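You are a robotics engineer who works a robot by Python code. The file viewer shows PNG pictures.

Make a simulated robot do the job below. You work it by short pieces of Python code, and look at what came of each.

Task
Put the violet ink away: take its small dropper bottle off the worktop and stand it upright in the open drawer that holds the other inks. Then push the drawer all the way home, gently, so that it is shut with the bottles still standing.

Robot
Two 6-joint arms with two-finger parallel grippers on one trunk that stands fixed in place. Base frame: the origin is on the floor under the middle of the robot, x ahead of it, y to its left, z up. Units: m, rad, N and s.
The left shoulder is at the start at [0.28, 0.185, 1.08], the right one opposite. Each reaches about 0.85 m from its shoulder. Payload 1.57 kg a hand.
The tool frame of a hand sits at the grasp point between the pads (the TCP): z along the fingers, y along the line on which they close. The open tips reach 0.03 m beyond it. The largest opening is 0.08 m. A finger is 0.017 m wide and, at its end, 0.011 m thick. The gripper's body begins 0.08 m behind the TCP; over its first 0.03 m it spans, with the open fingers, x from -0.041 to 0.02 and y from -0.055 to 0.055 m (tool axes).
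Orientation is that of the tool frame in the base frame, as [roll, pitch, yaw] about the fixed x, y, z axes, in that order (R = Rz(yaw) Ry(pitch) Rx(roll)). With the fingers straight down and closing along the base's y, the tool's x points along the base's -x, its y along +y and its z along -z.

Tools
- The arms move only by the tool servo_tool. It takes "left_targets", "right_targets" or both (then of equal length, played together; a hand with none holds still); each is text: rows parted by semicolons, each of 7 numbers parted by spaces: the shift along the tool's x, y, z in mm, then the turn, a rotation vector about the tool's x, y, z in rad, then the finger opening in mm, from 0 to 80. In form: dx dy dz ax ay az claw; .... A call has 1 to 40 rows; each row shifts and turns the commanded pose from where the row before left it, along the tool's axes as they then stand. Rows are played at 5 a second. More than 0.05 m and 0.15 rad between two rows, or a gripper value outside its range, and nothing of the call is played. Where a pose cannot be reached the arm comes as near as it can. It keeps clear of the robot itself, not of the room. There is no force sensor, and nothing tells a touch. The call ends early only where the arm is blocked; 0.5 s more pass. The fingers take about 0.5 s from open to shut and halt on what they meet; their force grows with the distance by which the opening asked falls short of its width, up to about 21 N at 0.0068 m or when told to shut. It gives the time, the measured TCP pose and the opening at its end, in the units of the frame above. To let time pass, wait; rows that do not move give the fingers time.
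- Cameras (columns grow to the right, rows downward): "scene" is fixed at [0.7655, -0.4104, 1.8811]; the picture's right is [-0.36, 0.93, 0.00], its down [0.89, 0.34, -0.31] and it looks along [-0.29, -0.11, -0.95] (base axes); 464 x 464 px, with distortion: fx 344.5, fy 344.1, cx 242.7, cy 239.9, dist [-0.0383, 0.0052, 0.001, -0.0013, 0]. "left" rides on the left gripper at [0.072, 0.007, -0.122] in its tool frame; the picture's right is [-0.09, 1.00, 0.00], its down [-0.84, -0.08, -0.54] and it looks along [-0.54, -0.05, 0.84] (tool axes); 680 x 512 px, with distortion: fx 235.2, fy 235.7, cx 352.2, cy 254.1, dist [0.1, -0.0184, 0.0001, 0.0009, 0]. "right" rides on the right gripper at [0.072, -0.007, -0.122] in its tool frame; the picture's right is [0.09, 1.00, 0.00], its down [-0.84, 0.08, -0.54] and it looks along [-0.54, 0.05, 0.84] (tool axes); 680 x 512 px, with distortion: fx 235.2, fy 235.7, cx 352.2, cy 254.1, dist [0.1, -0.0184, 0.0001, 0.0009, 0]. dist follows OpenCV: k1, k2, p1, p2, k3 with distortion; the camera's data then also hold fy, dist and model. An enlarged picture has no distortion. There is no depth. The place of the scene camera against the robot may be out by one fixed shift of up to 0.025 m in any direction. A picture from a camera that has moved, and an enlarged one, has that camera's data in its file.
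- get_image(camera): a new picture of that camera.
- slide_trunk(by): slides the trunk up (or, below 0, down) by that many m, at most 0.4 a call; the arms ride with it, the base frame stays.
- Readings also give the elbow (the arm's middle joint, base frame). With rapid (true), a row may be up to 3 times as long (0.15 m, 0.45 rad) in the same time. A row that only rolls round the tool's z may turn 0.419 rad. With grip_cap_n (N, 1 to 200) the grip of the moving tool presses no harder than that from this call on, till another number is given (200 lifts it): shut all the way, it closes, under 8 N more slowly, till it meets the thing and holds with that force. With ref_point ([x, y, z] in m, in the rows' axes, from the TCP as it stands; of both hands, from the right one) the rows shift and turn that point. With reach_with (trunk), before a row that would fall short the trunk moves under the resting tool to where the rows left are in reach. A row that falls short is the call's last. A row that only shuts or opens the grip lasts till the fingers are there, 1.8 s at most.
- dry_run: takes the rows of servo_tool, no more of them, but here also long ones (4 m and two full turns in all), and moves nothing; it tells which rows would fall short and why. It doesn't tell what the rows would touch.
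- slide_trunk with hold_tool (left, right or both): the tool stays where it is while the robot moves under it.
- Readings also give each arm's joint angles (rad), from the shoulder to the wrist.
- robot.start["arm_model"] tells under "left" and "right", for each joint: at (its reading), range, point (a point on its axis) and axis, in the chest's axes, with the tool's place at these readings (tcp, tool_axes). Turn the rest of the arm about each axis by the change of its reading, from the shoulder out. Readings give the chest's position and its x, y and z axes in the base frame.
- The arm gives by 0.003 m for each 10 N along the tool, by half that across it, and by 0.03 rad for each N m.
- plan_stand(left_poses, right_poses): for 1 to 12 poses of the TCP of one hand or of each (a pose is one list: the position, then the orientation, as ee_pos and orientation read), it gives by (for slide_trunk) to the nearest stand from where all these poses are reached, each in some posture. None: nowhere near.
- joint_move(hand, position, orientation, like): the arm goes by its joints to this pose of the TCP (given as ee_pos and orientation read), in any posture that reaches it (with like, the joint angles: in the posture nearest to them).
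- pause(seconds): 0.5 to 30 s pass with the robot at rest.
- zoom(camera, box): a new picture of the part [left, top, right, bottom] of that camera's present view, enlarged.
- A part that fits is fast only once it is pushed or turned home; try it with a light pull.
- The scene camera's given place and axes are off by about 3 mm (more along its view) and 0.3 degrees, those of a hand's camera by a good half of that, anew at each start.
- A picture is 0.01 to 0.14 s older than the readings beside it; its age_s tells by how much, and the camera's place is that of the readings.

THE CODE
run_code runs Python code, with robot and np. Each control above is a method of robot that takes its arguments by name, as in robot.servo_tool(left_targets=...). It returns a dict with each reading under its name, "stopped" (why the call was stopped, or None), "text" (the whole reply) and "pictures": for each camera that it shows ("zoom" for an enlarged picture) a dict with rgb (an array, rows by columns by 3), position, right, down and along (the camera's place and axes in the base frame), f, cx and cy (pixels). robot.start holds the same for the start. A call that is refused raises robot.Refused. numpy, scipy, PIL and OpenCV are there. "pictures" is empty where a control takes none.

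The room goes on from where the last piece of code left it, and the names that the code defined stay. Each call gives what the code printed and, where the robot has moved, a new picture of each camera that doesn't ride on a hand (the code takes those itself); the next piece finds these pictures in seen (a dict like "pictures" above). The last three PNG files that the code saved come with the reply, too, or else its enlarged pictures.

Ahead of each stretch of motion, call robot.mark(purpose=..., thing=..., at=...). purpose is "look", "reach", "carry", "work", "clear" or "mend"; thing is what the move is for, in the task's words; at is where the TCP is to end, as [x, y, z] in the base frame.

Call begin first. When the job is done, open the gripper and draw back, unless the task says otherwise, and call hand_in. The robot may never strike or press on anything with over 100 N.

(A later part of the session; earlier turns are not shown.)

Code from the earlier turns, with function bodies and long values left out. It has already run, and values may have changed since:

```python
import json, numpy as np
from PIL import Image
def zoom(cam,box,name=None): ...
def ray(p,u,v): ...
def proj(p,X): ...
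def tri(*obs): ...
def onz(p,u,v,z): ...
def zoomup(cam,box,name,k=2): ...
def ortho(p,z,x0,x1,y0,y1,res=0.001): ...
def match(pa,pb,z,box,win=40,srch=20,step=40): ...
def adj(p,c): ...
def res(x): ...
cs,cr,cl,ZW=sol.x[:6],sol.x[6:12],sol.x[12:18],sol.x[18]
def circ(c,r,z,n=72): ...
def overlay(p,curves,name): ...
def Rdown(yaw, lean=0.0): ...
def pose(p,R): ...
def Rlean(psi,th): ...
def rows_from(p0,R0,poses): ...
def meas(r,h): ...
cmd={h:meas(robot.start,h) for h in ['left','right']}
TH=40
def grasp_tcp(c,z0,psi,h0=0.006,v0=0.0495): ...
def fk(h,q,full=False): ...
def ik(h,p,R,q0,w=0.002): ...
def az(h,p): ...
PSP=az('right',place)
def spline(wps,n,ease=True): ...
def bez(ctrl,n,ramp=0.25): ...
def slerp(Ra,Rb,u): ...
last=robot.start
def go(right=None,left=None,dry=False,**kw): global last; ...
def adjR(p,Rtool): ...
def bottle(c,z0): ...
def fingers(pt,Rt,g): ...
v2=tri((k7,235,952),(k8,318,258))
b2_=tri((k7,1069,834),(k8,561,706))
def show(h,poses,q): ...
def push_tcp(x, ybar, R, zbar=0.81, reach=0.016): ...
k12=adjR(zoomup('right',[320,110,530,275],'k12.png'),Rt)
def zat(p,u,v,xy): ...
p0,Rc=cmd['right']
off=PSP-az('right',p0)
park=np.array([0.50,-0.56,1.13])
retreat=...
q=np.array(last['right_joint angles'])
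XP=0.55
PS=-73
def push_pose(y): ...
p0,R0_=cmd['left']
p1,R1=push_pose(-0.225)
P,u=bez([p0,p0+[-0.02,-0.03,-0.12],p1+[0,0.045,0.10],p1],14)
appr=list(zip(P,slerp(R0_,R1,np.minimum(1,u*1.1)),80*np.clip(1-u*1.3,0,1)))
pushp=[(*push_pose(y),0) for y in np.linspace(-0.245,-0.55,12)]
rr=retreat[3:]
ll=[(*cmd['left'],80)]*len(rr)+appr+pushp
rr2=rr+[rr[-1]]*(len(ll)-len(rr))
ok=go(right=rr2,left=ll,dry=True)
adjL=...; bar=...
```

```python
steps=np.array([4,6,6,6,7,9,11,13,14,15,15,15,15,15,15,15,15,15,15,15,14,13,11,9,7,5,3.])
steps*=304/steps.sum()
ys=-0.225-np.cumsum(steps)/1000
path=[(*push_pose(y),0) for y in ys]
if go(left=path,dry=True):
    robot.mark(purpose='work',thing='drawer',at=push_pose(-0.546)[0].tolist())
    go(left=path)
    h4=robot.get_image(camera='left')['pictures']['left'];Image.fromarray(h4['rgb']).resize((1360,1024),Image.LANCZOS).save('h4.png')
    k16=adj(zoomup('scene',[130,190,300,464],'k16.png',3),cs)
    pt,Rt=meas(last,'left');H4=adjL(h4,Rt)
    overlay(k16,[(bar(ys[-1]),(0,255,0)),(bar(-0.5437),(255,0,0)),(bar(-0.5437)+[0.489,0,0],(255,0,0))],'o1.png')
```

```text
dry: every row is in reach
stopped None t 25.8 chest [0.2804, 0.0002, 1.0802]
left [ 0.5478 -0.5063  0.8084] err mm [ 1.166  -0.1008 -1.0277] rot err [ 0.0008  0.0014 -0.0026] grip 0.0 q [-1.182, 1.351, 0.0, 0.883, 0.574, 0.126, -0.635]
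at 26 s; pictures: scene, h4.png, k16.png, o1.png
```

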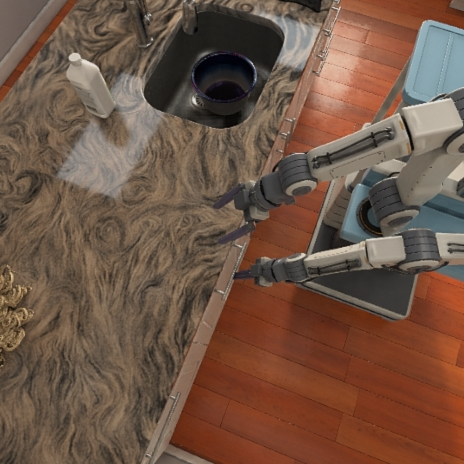

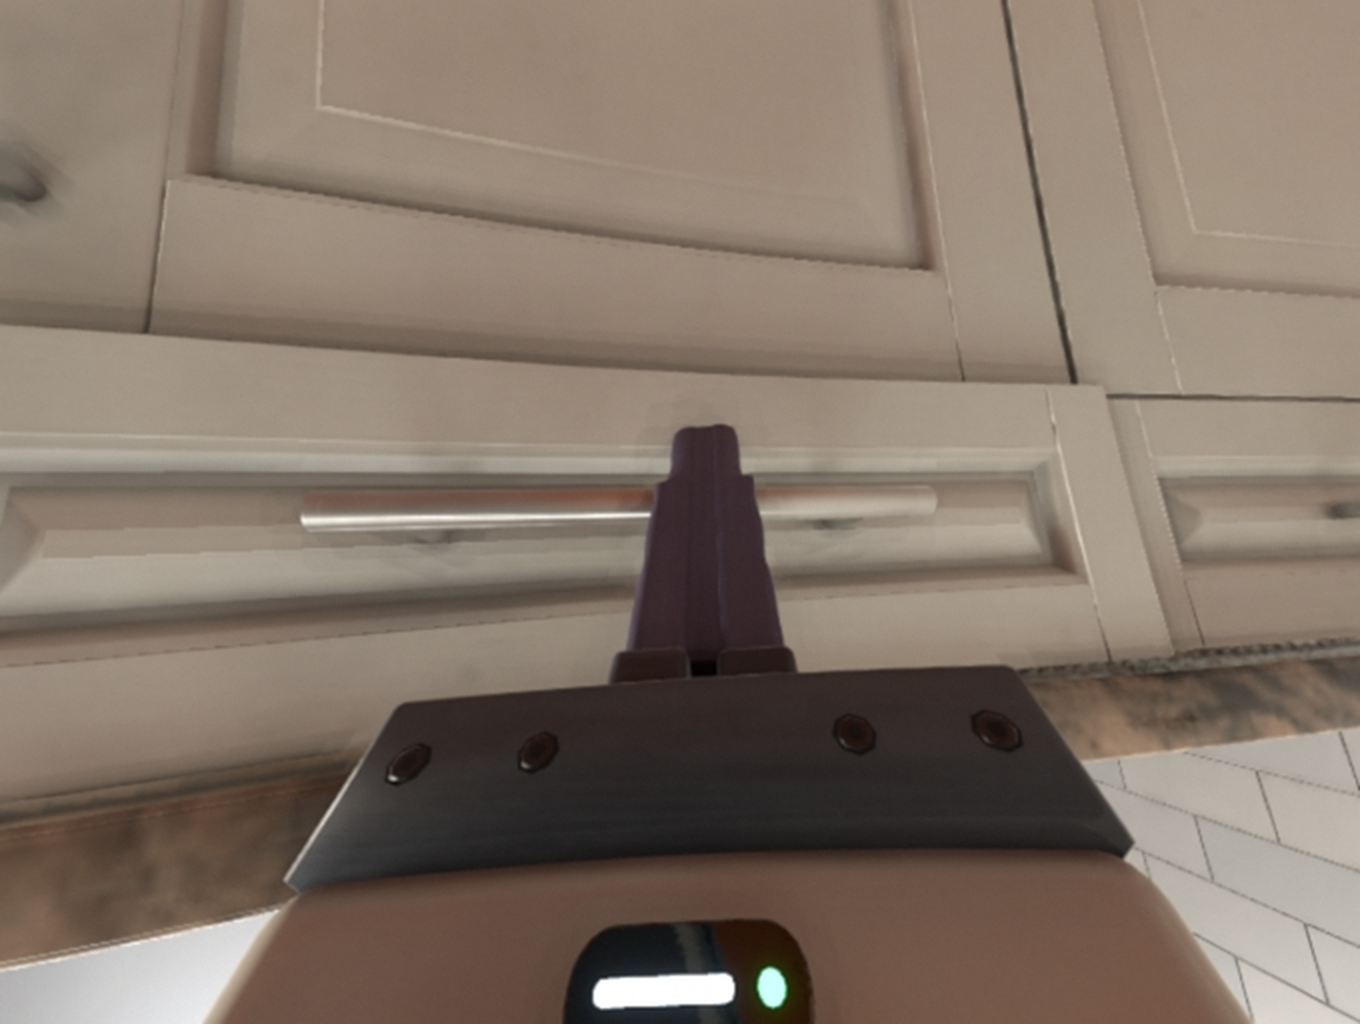

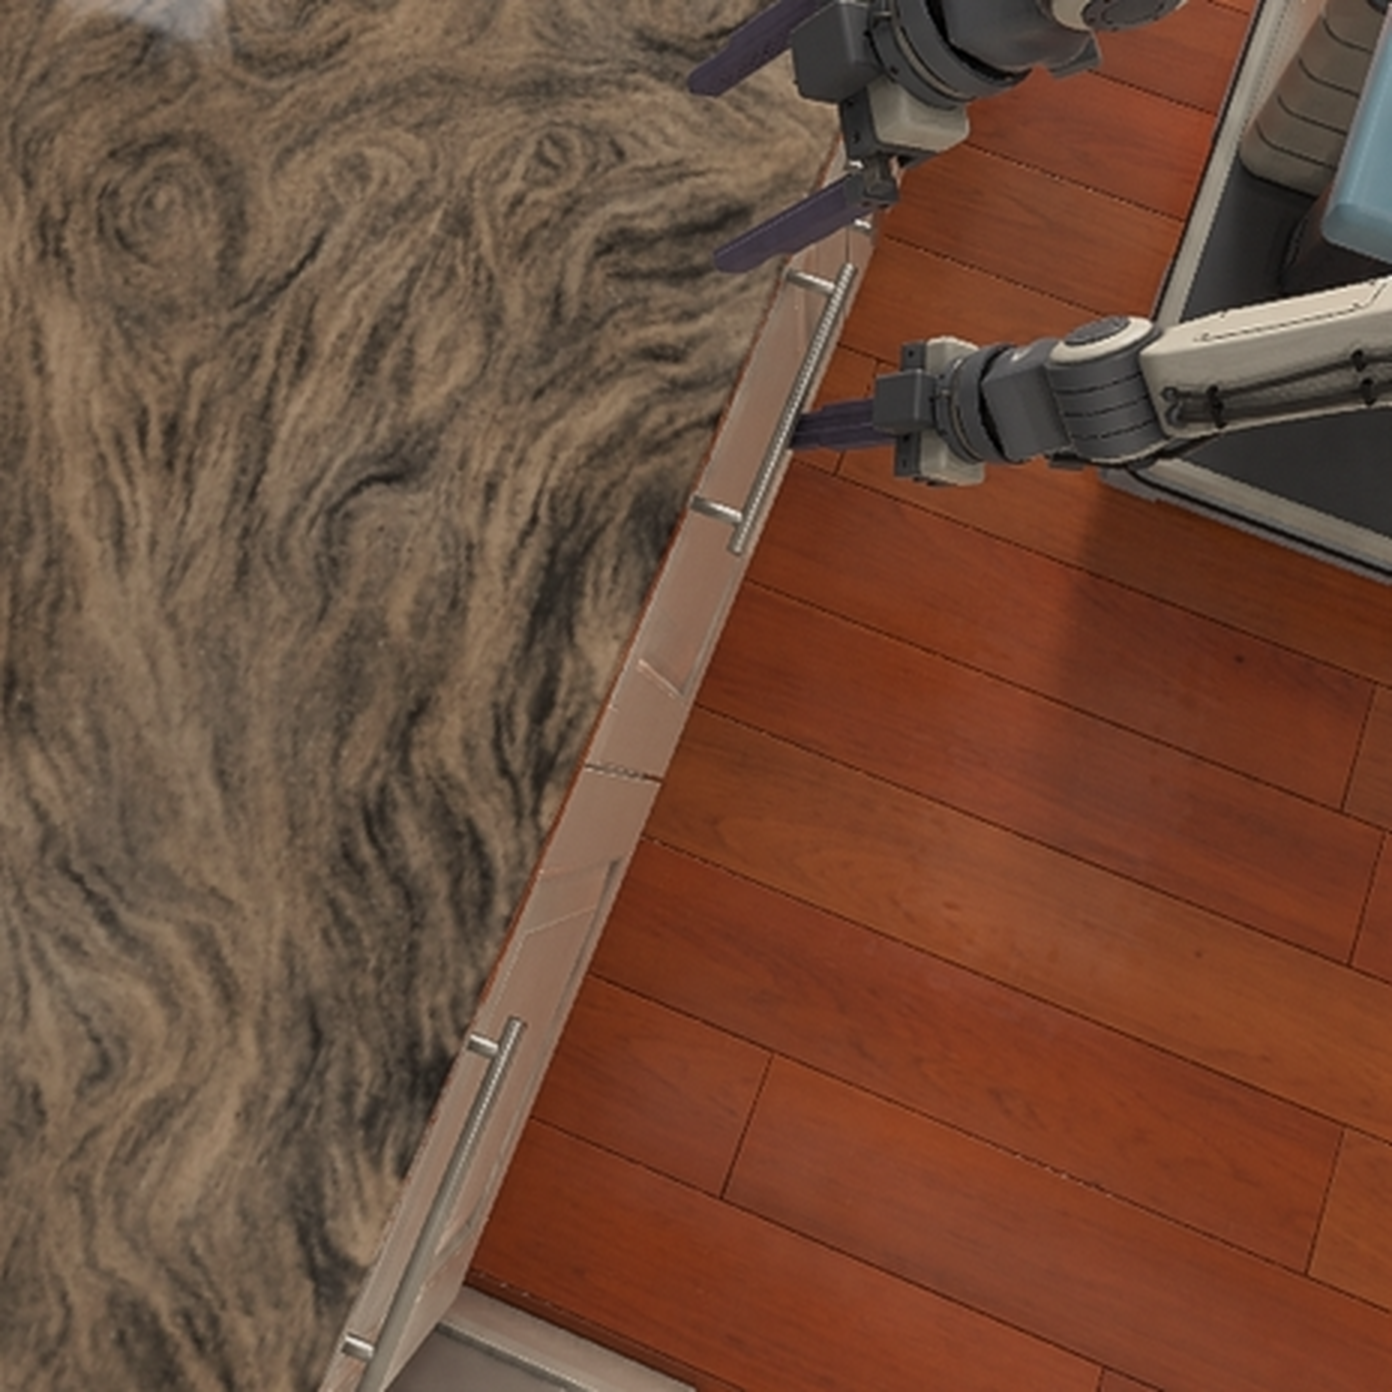

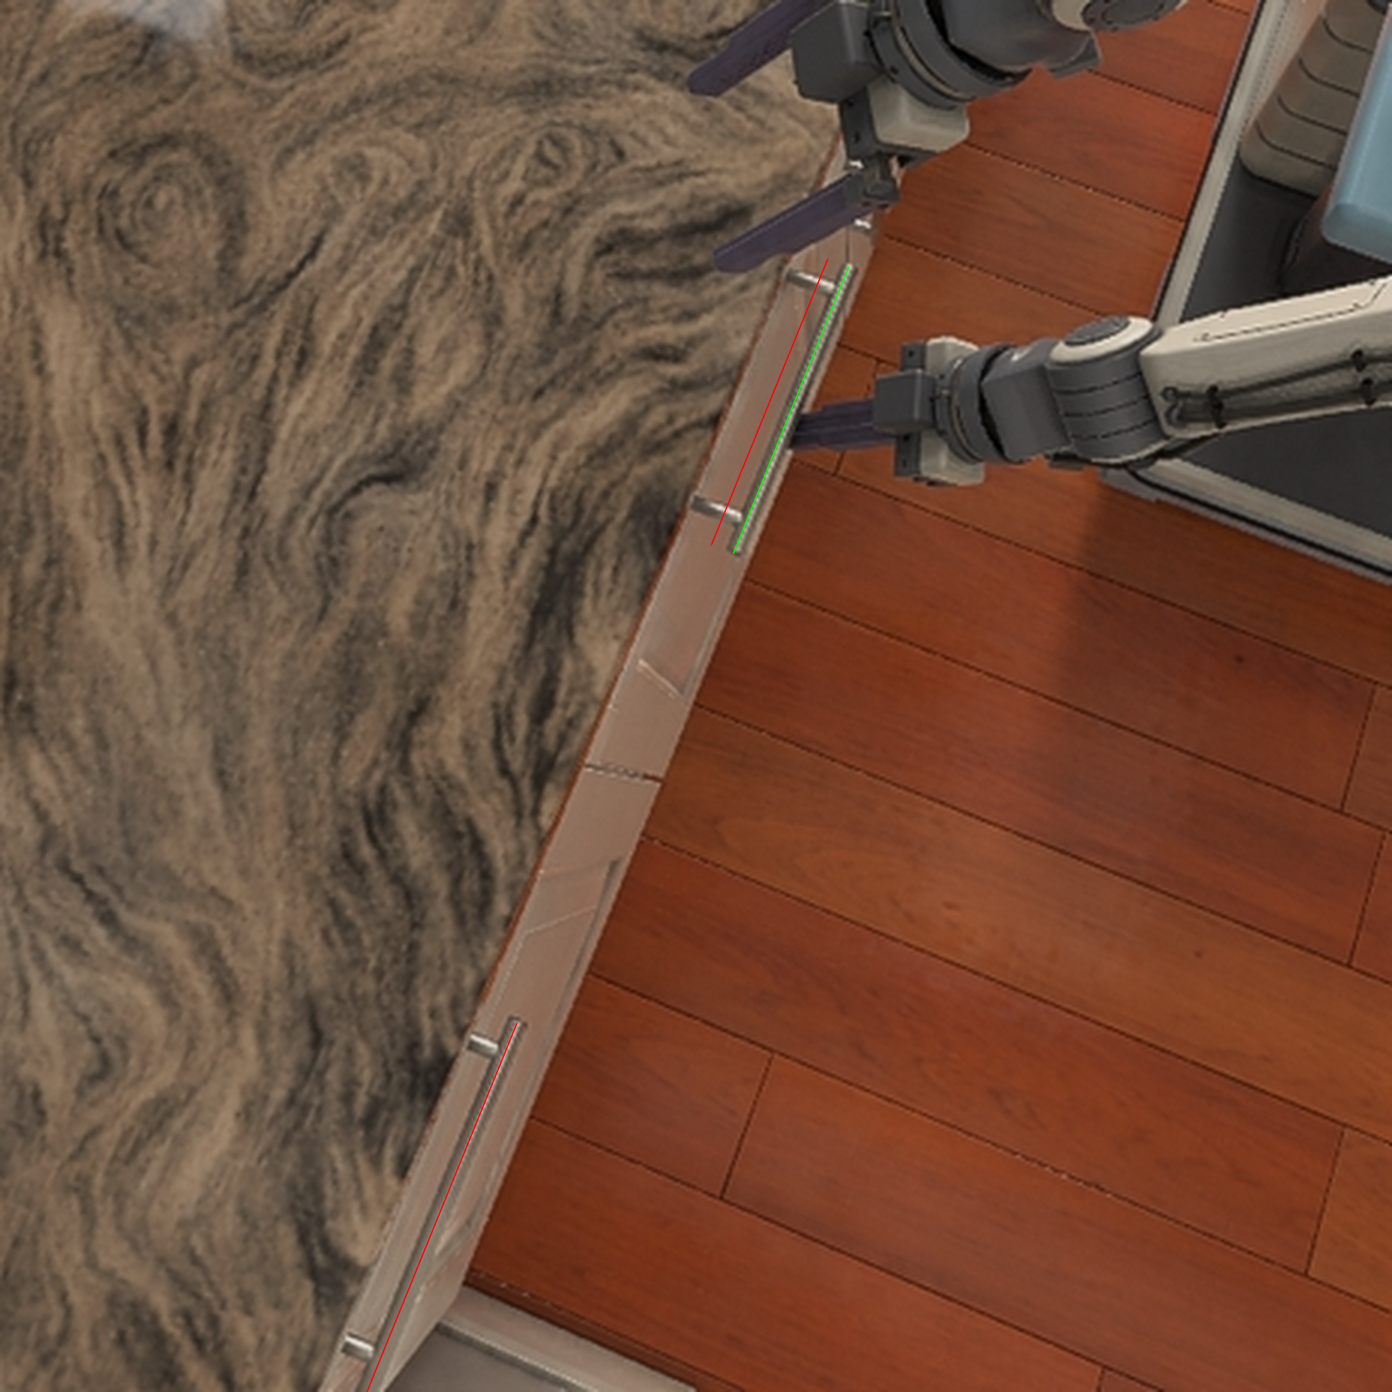

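```python
ys2=-0.529-np.cumsum([2.5,3.5,3.5,3,2.5,2,1.5])/1000
path=[(*push_pose(y),0) for y in ys2]
if go(left=path,dry=True):
    go(left=path)
    h5=robot.get_image(camera='left')['pictures']['left'];Image.fromarray(h5['rgb']).resize((1360,1024),Image.LANCZOS).save('h5.png')
    k17=adj(zoomup('scene',[130,190,300,464],'k17.png',3),cs)
    overlay(k17,[(bar(-0.5442),(255,0,0)),(bar(-0.5442)+[0.489,0,0],(255,0,0))],'o1.png')
    k18=zoomup('left',[480,150,640,350],'k18.png')
```

```text
dry: every row is in reach
stopped None t 27.6 chest [0.2804, 0.0006, 1.0803]
left [ 0.5476 -0.5231  0.8068] err mm [ 1.0764  1.6963 -1.8696] rot err [ 0.0039  0.0001 -0.0003] grip 0.0 q [-1.192, 1.422, 0.0, 0.745, 0.396, 0.155, -0.449]
at 28 s; pictures: scene, k17.png, o1.png, k18.png
```

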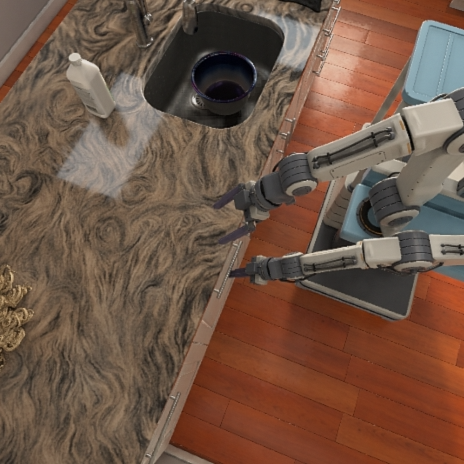

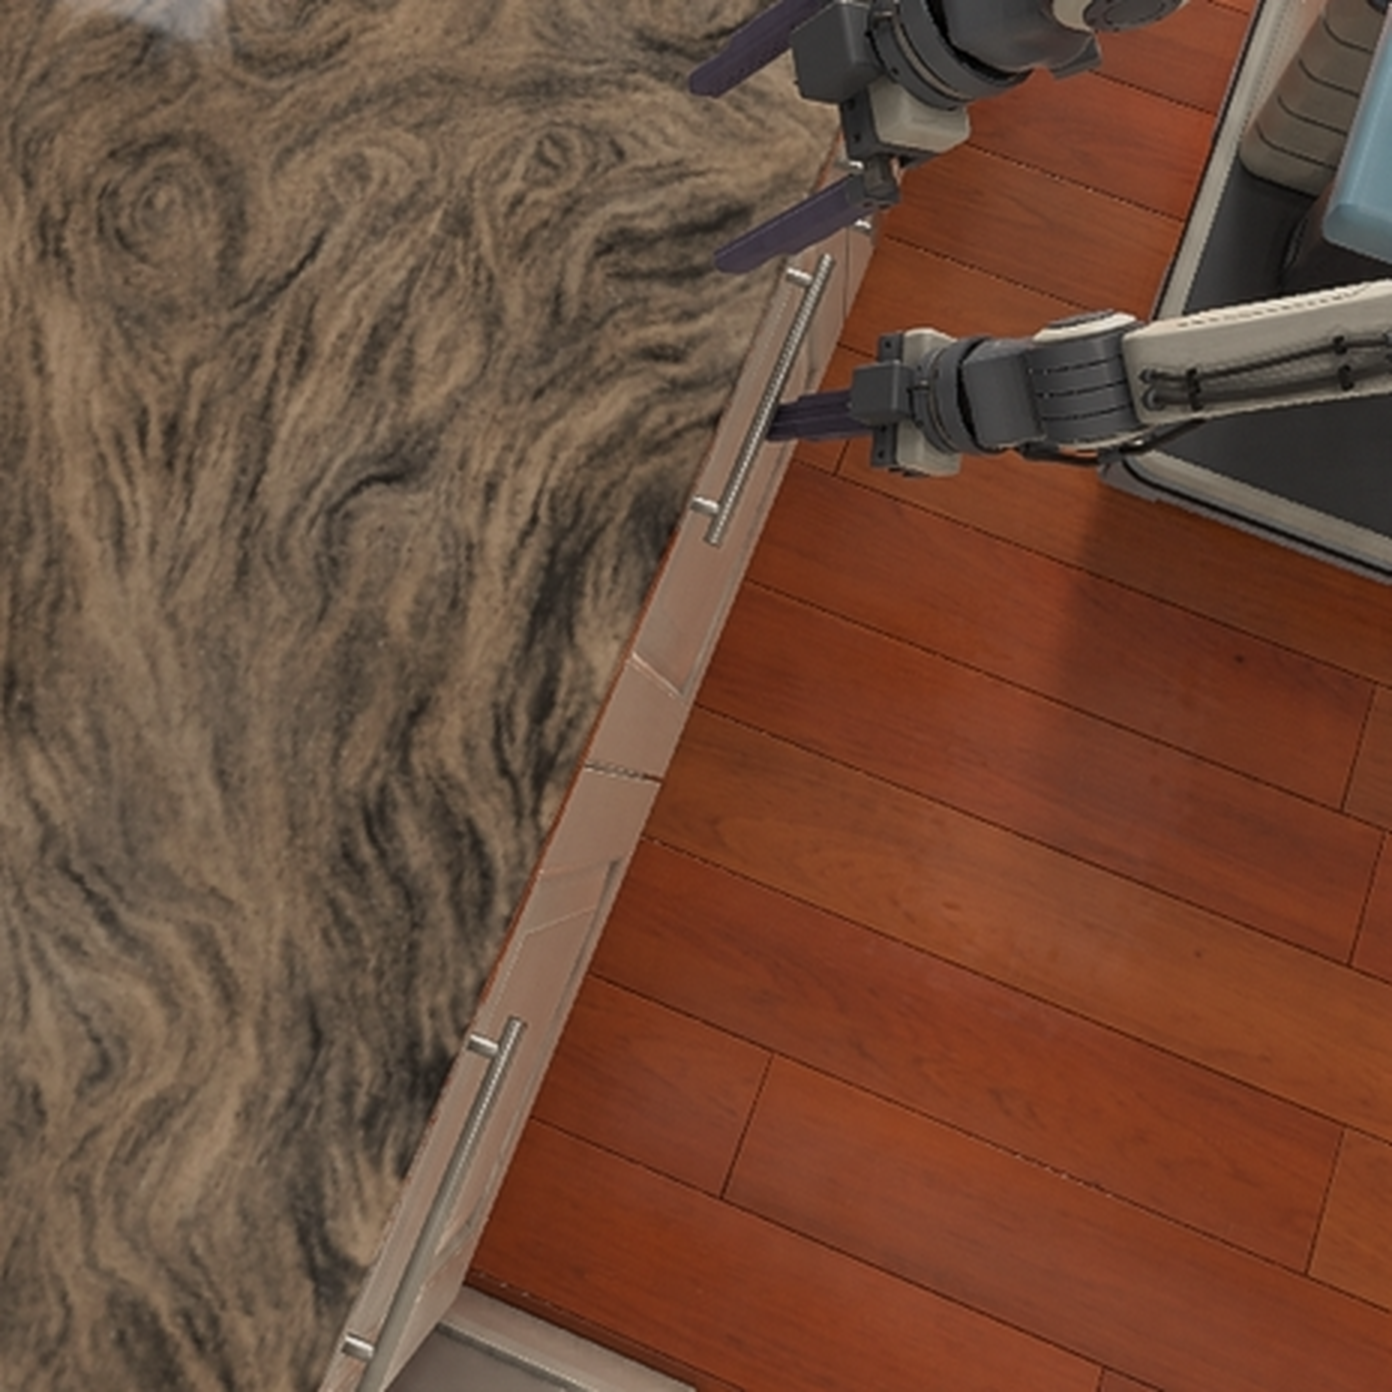

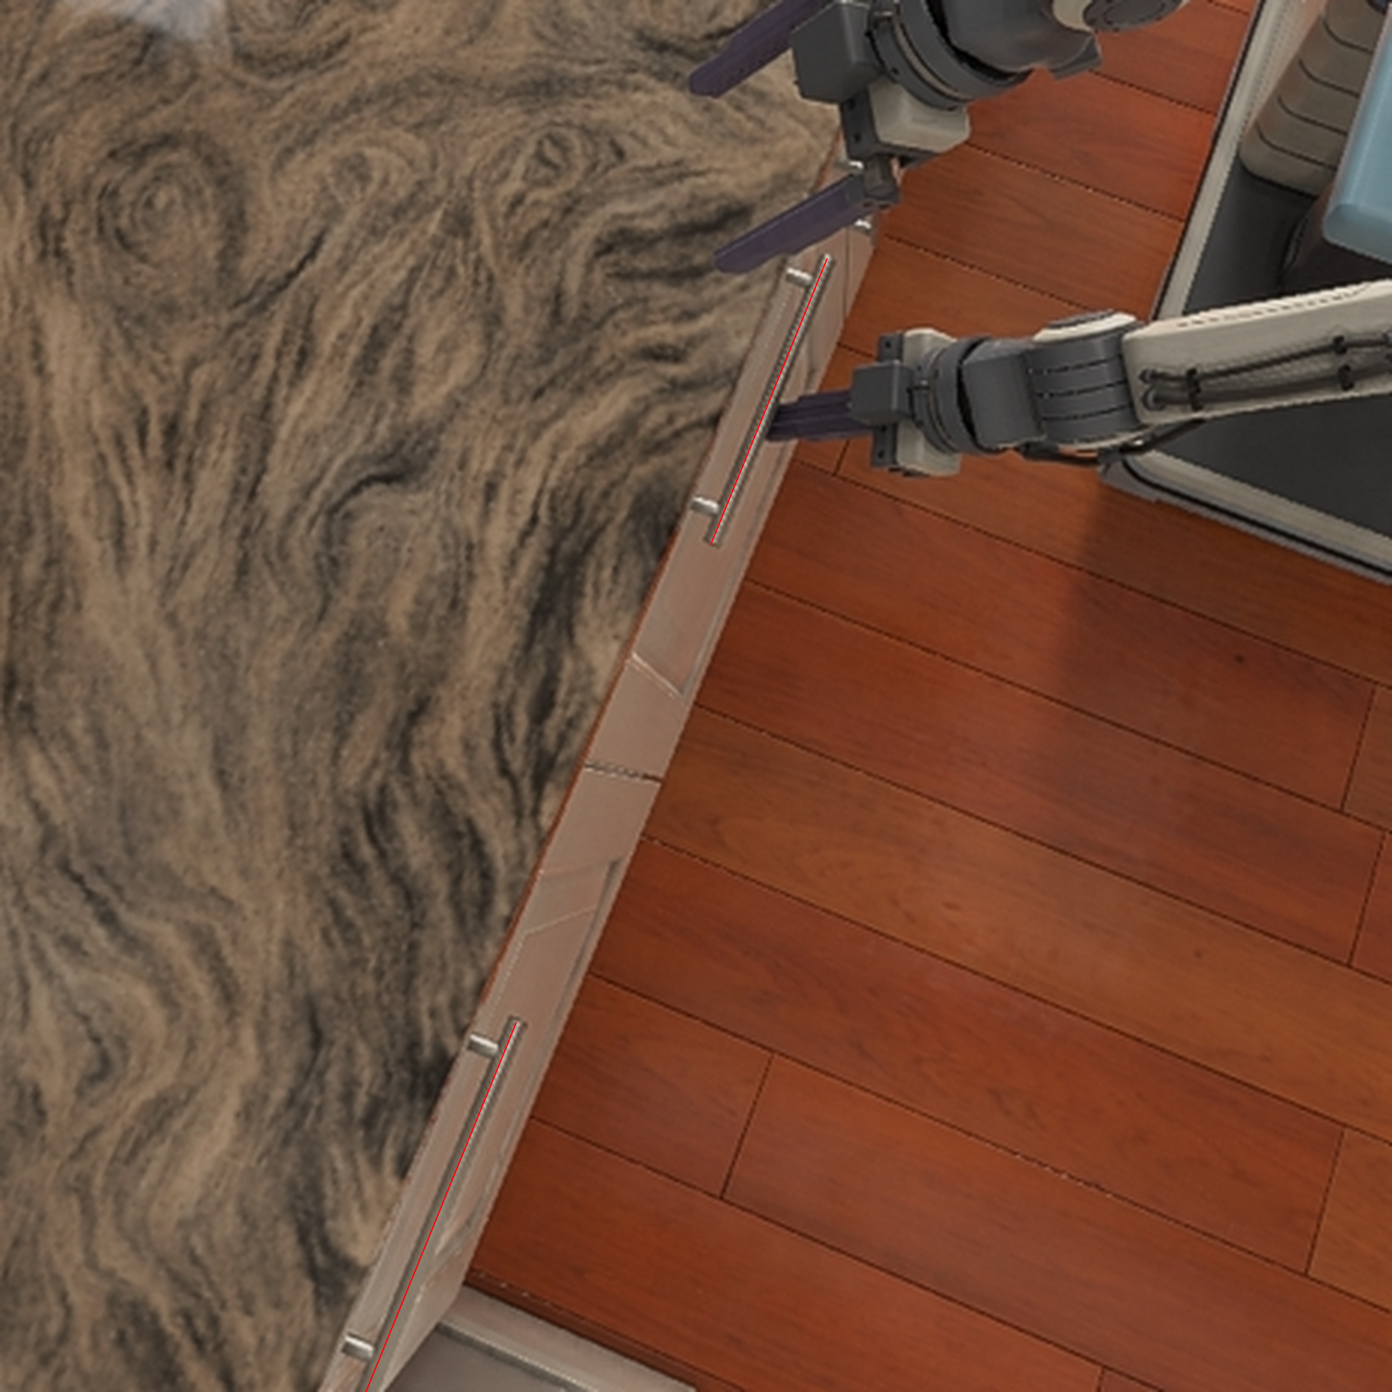

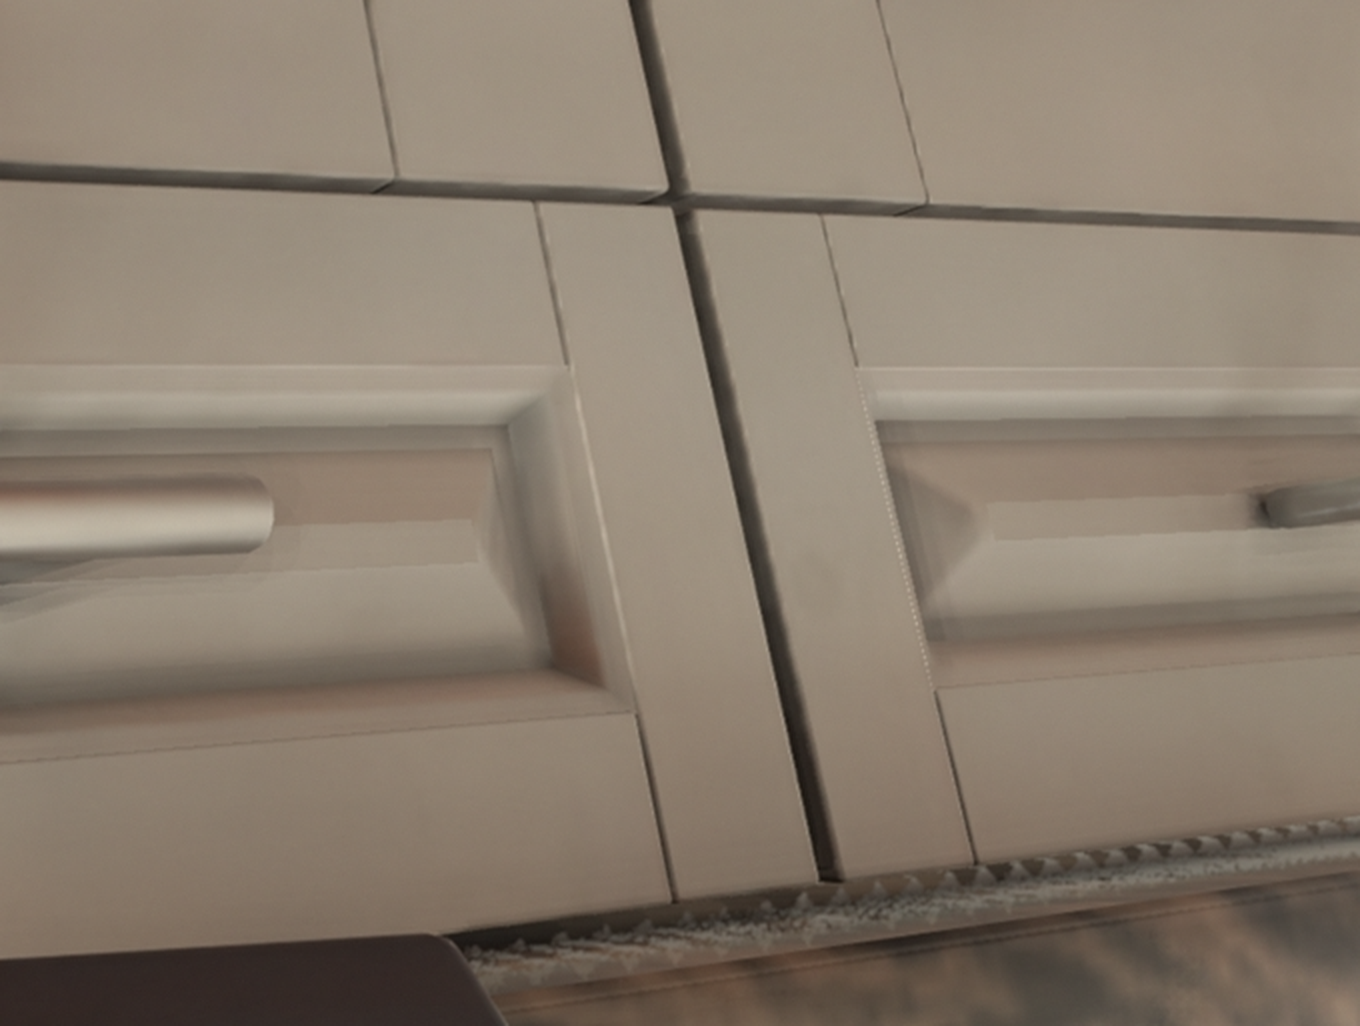

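```python
p0,R0_=cmd['left'];pe,Re=push_pose(-0.40);pe=pe+[0,0,0.05]
P,u=bez([p0,p0+[0,0.07,0],pe-[0,0.03,0.025],pe],8,0.35)
path=list(zip(P,slerp(R0_,Re,u),80*np.clip((u-0.2)/0.6,0,1)))
if go(left=path,dry=True):
    robot.mark(purpose='clear',thing='drawer',at=pe.tolist())
    go(left=path)
    h6=robot.get_image(camera='left')['pictures']['left'];Image.fromarray(h6['rgb']).resize((1360,1024),Image.LANCZOS).save('h6.png')
    k19=adj(zoomup('scene',[130,190,300,464],'k19.png',3),cs)
    overlay(k19,[(bar(-0.5442),(255,0,0)),(bar(-0.5442)+[0.489,0,0],(255,0,0))],'o1.png')
```

```text
dry: every row is in reach
stopped None t 29.7 chest [0.2804, 0.0003, 1.0803]
left [ 0.5487 -0.379   0.8653] err mm [ 1.079  -1.601  -0.1056] rot err [-0.003   0.0014 -0.0008] grip 0.0798 q [-1.091, 0.934, 0.0, 1.452, 0.408, 0.246, -0.557]
at 30 s; pictures: scene, h6.png, k19.png, o1.png
```

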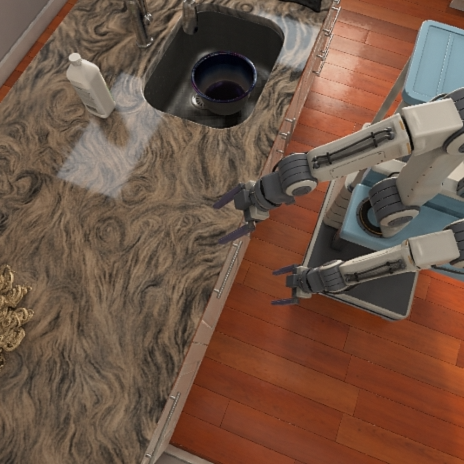

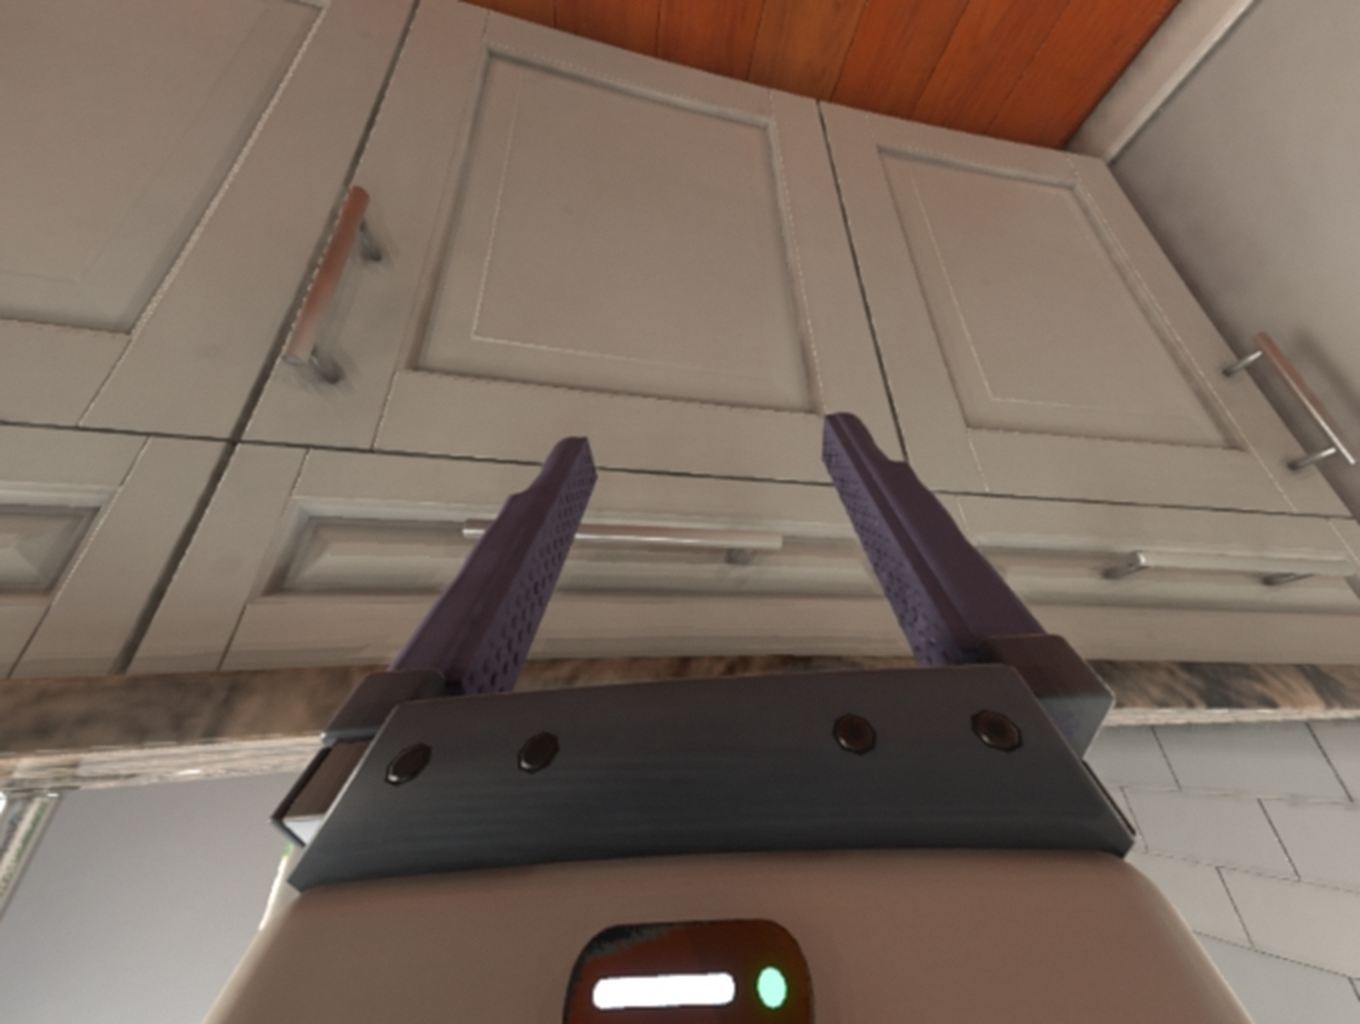

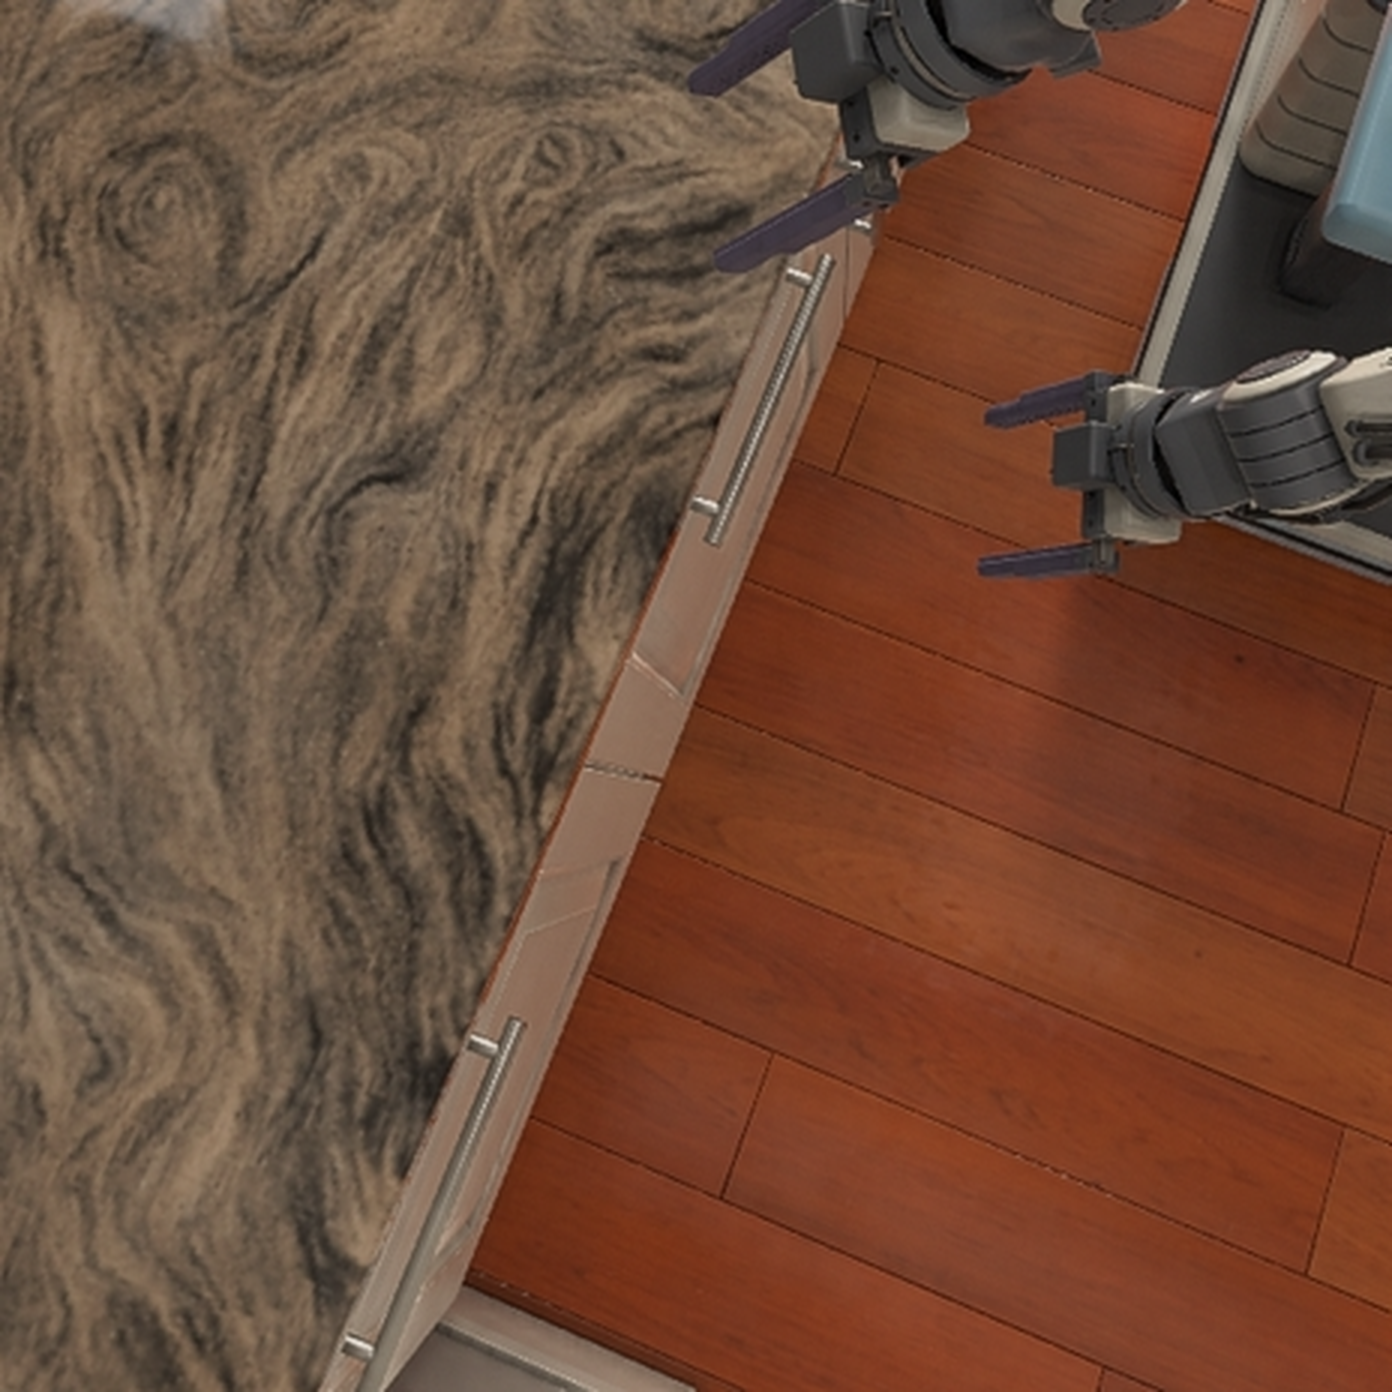

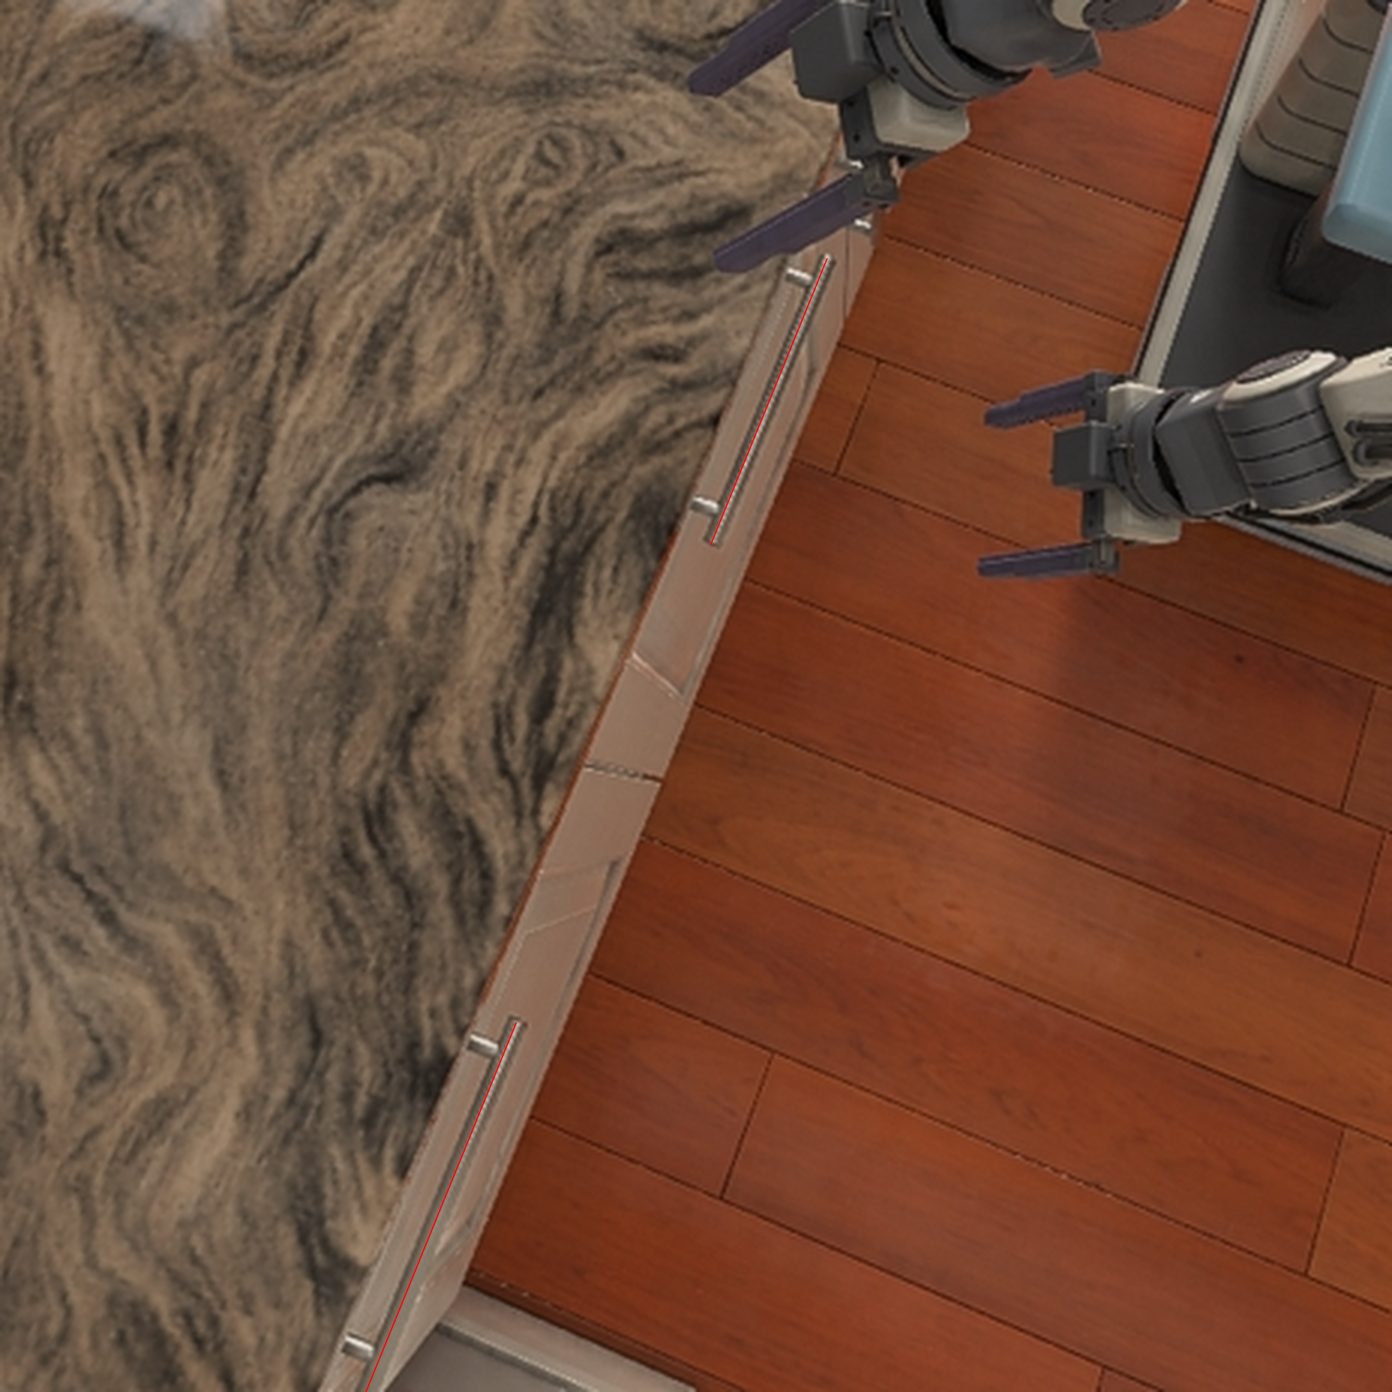

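Request:
hand_in()

```text
Handed in.
```

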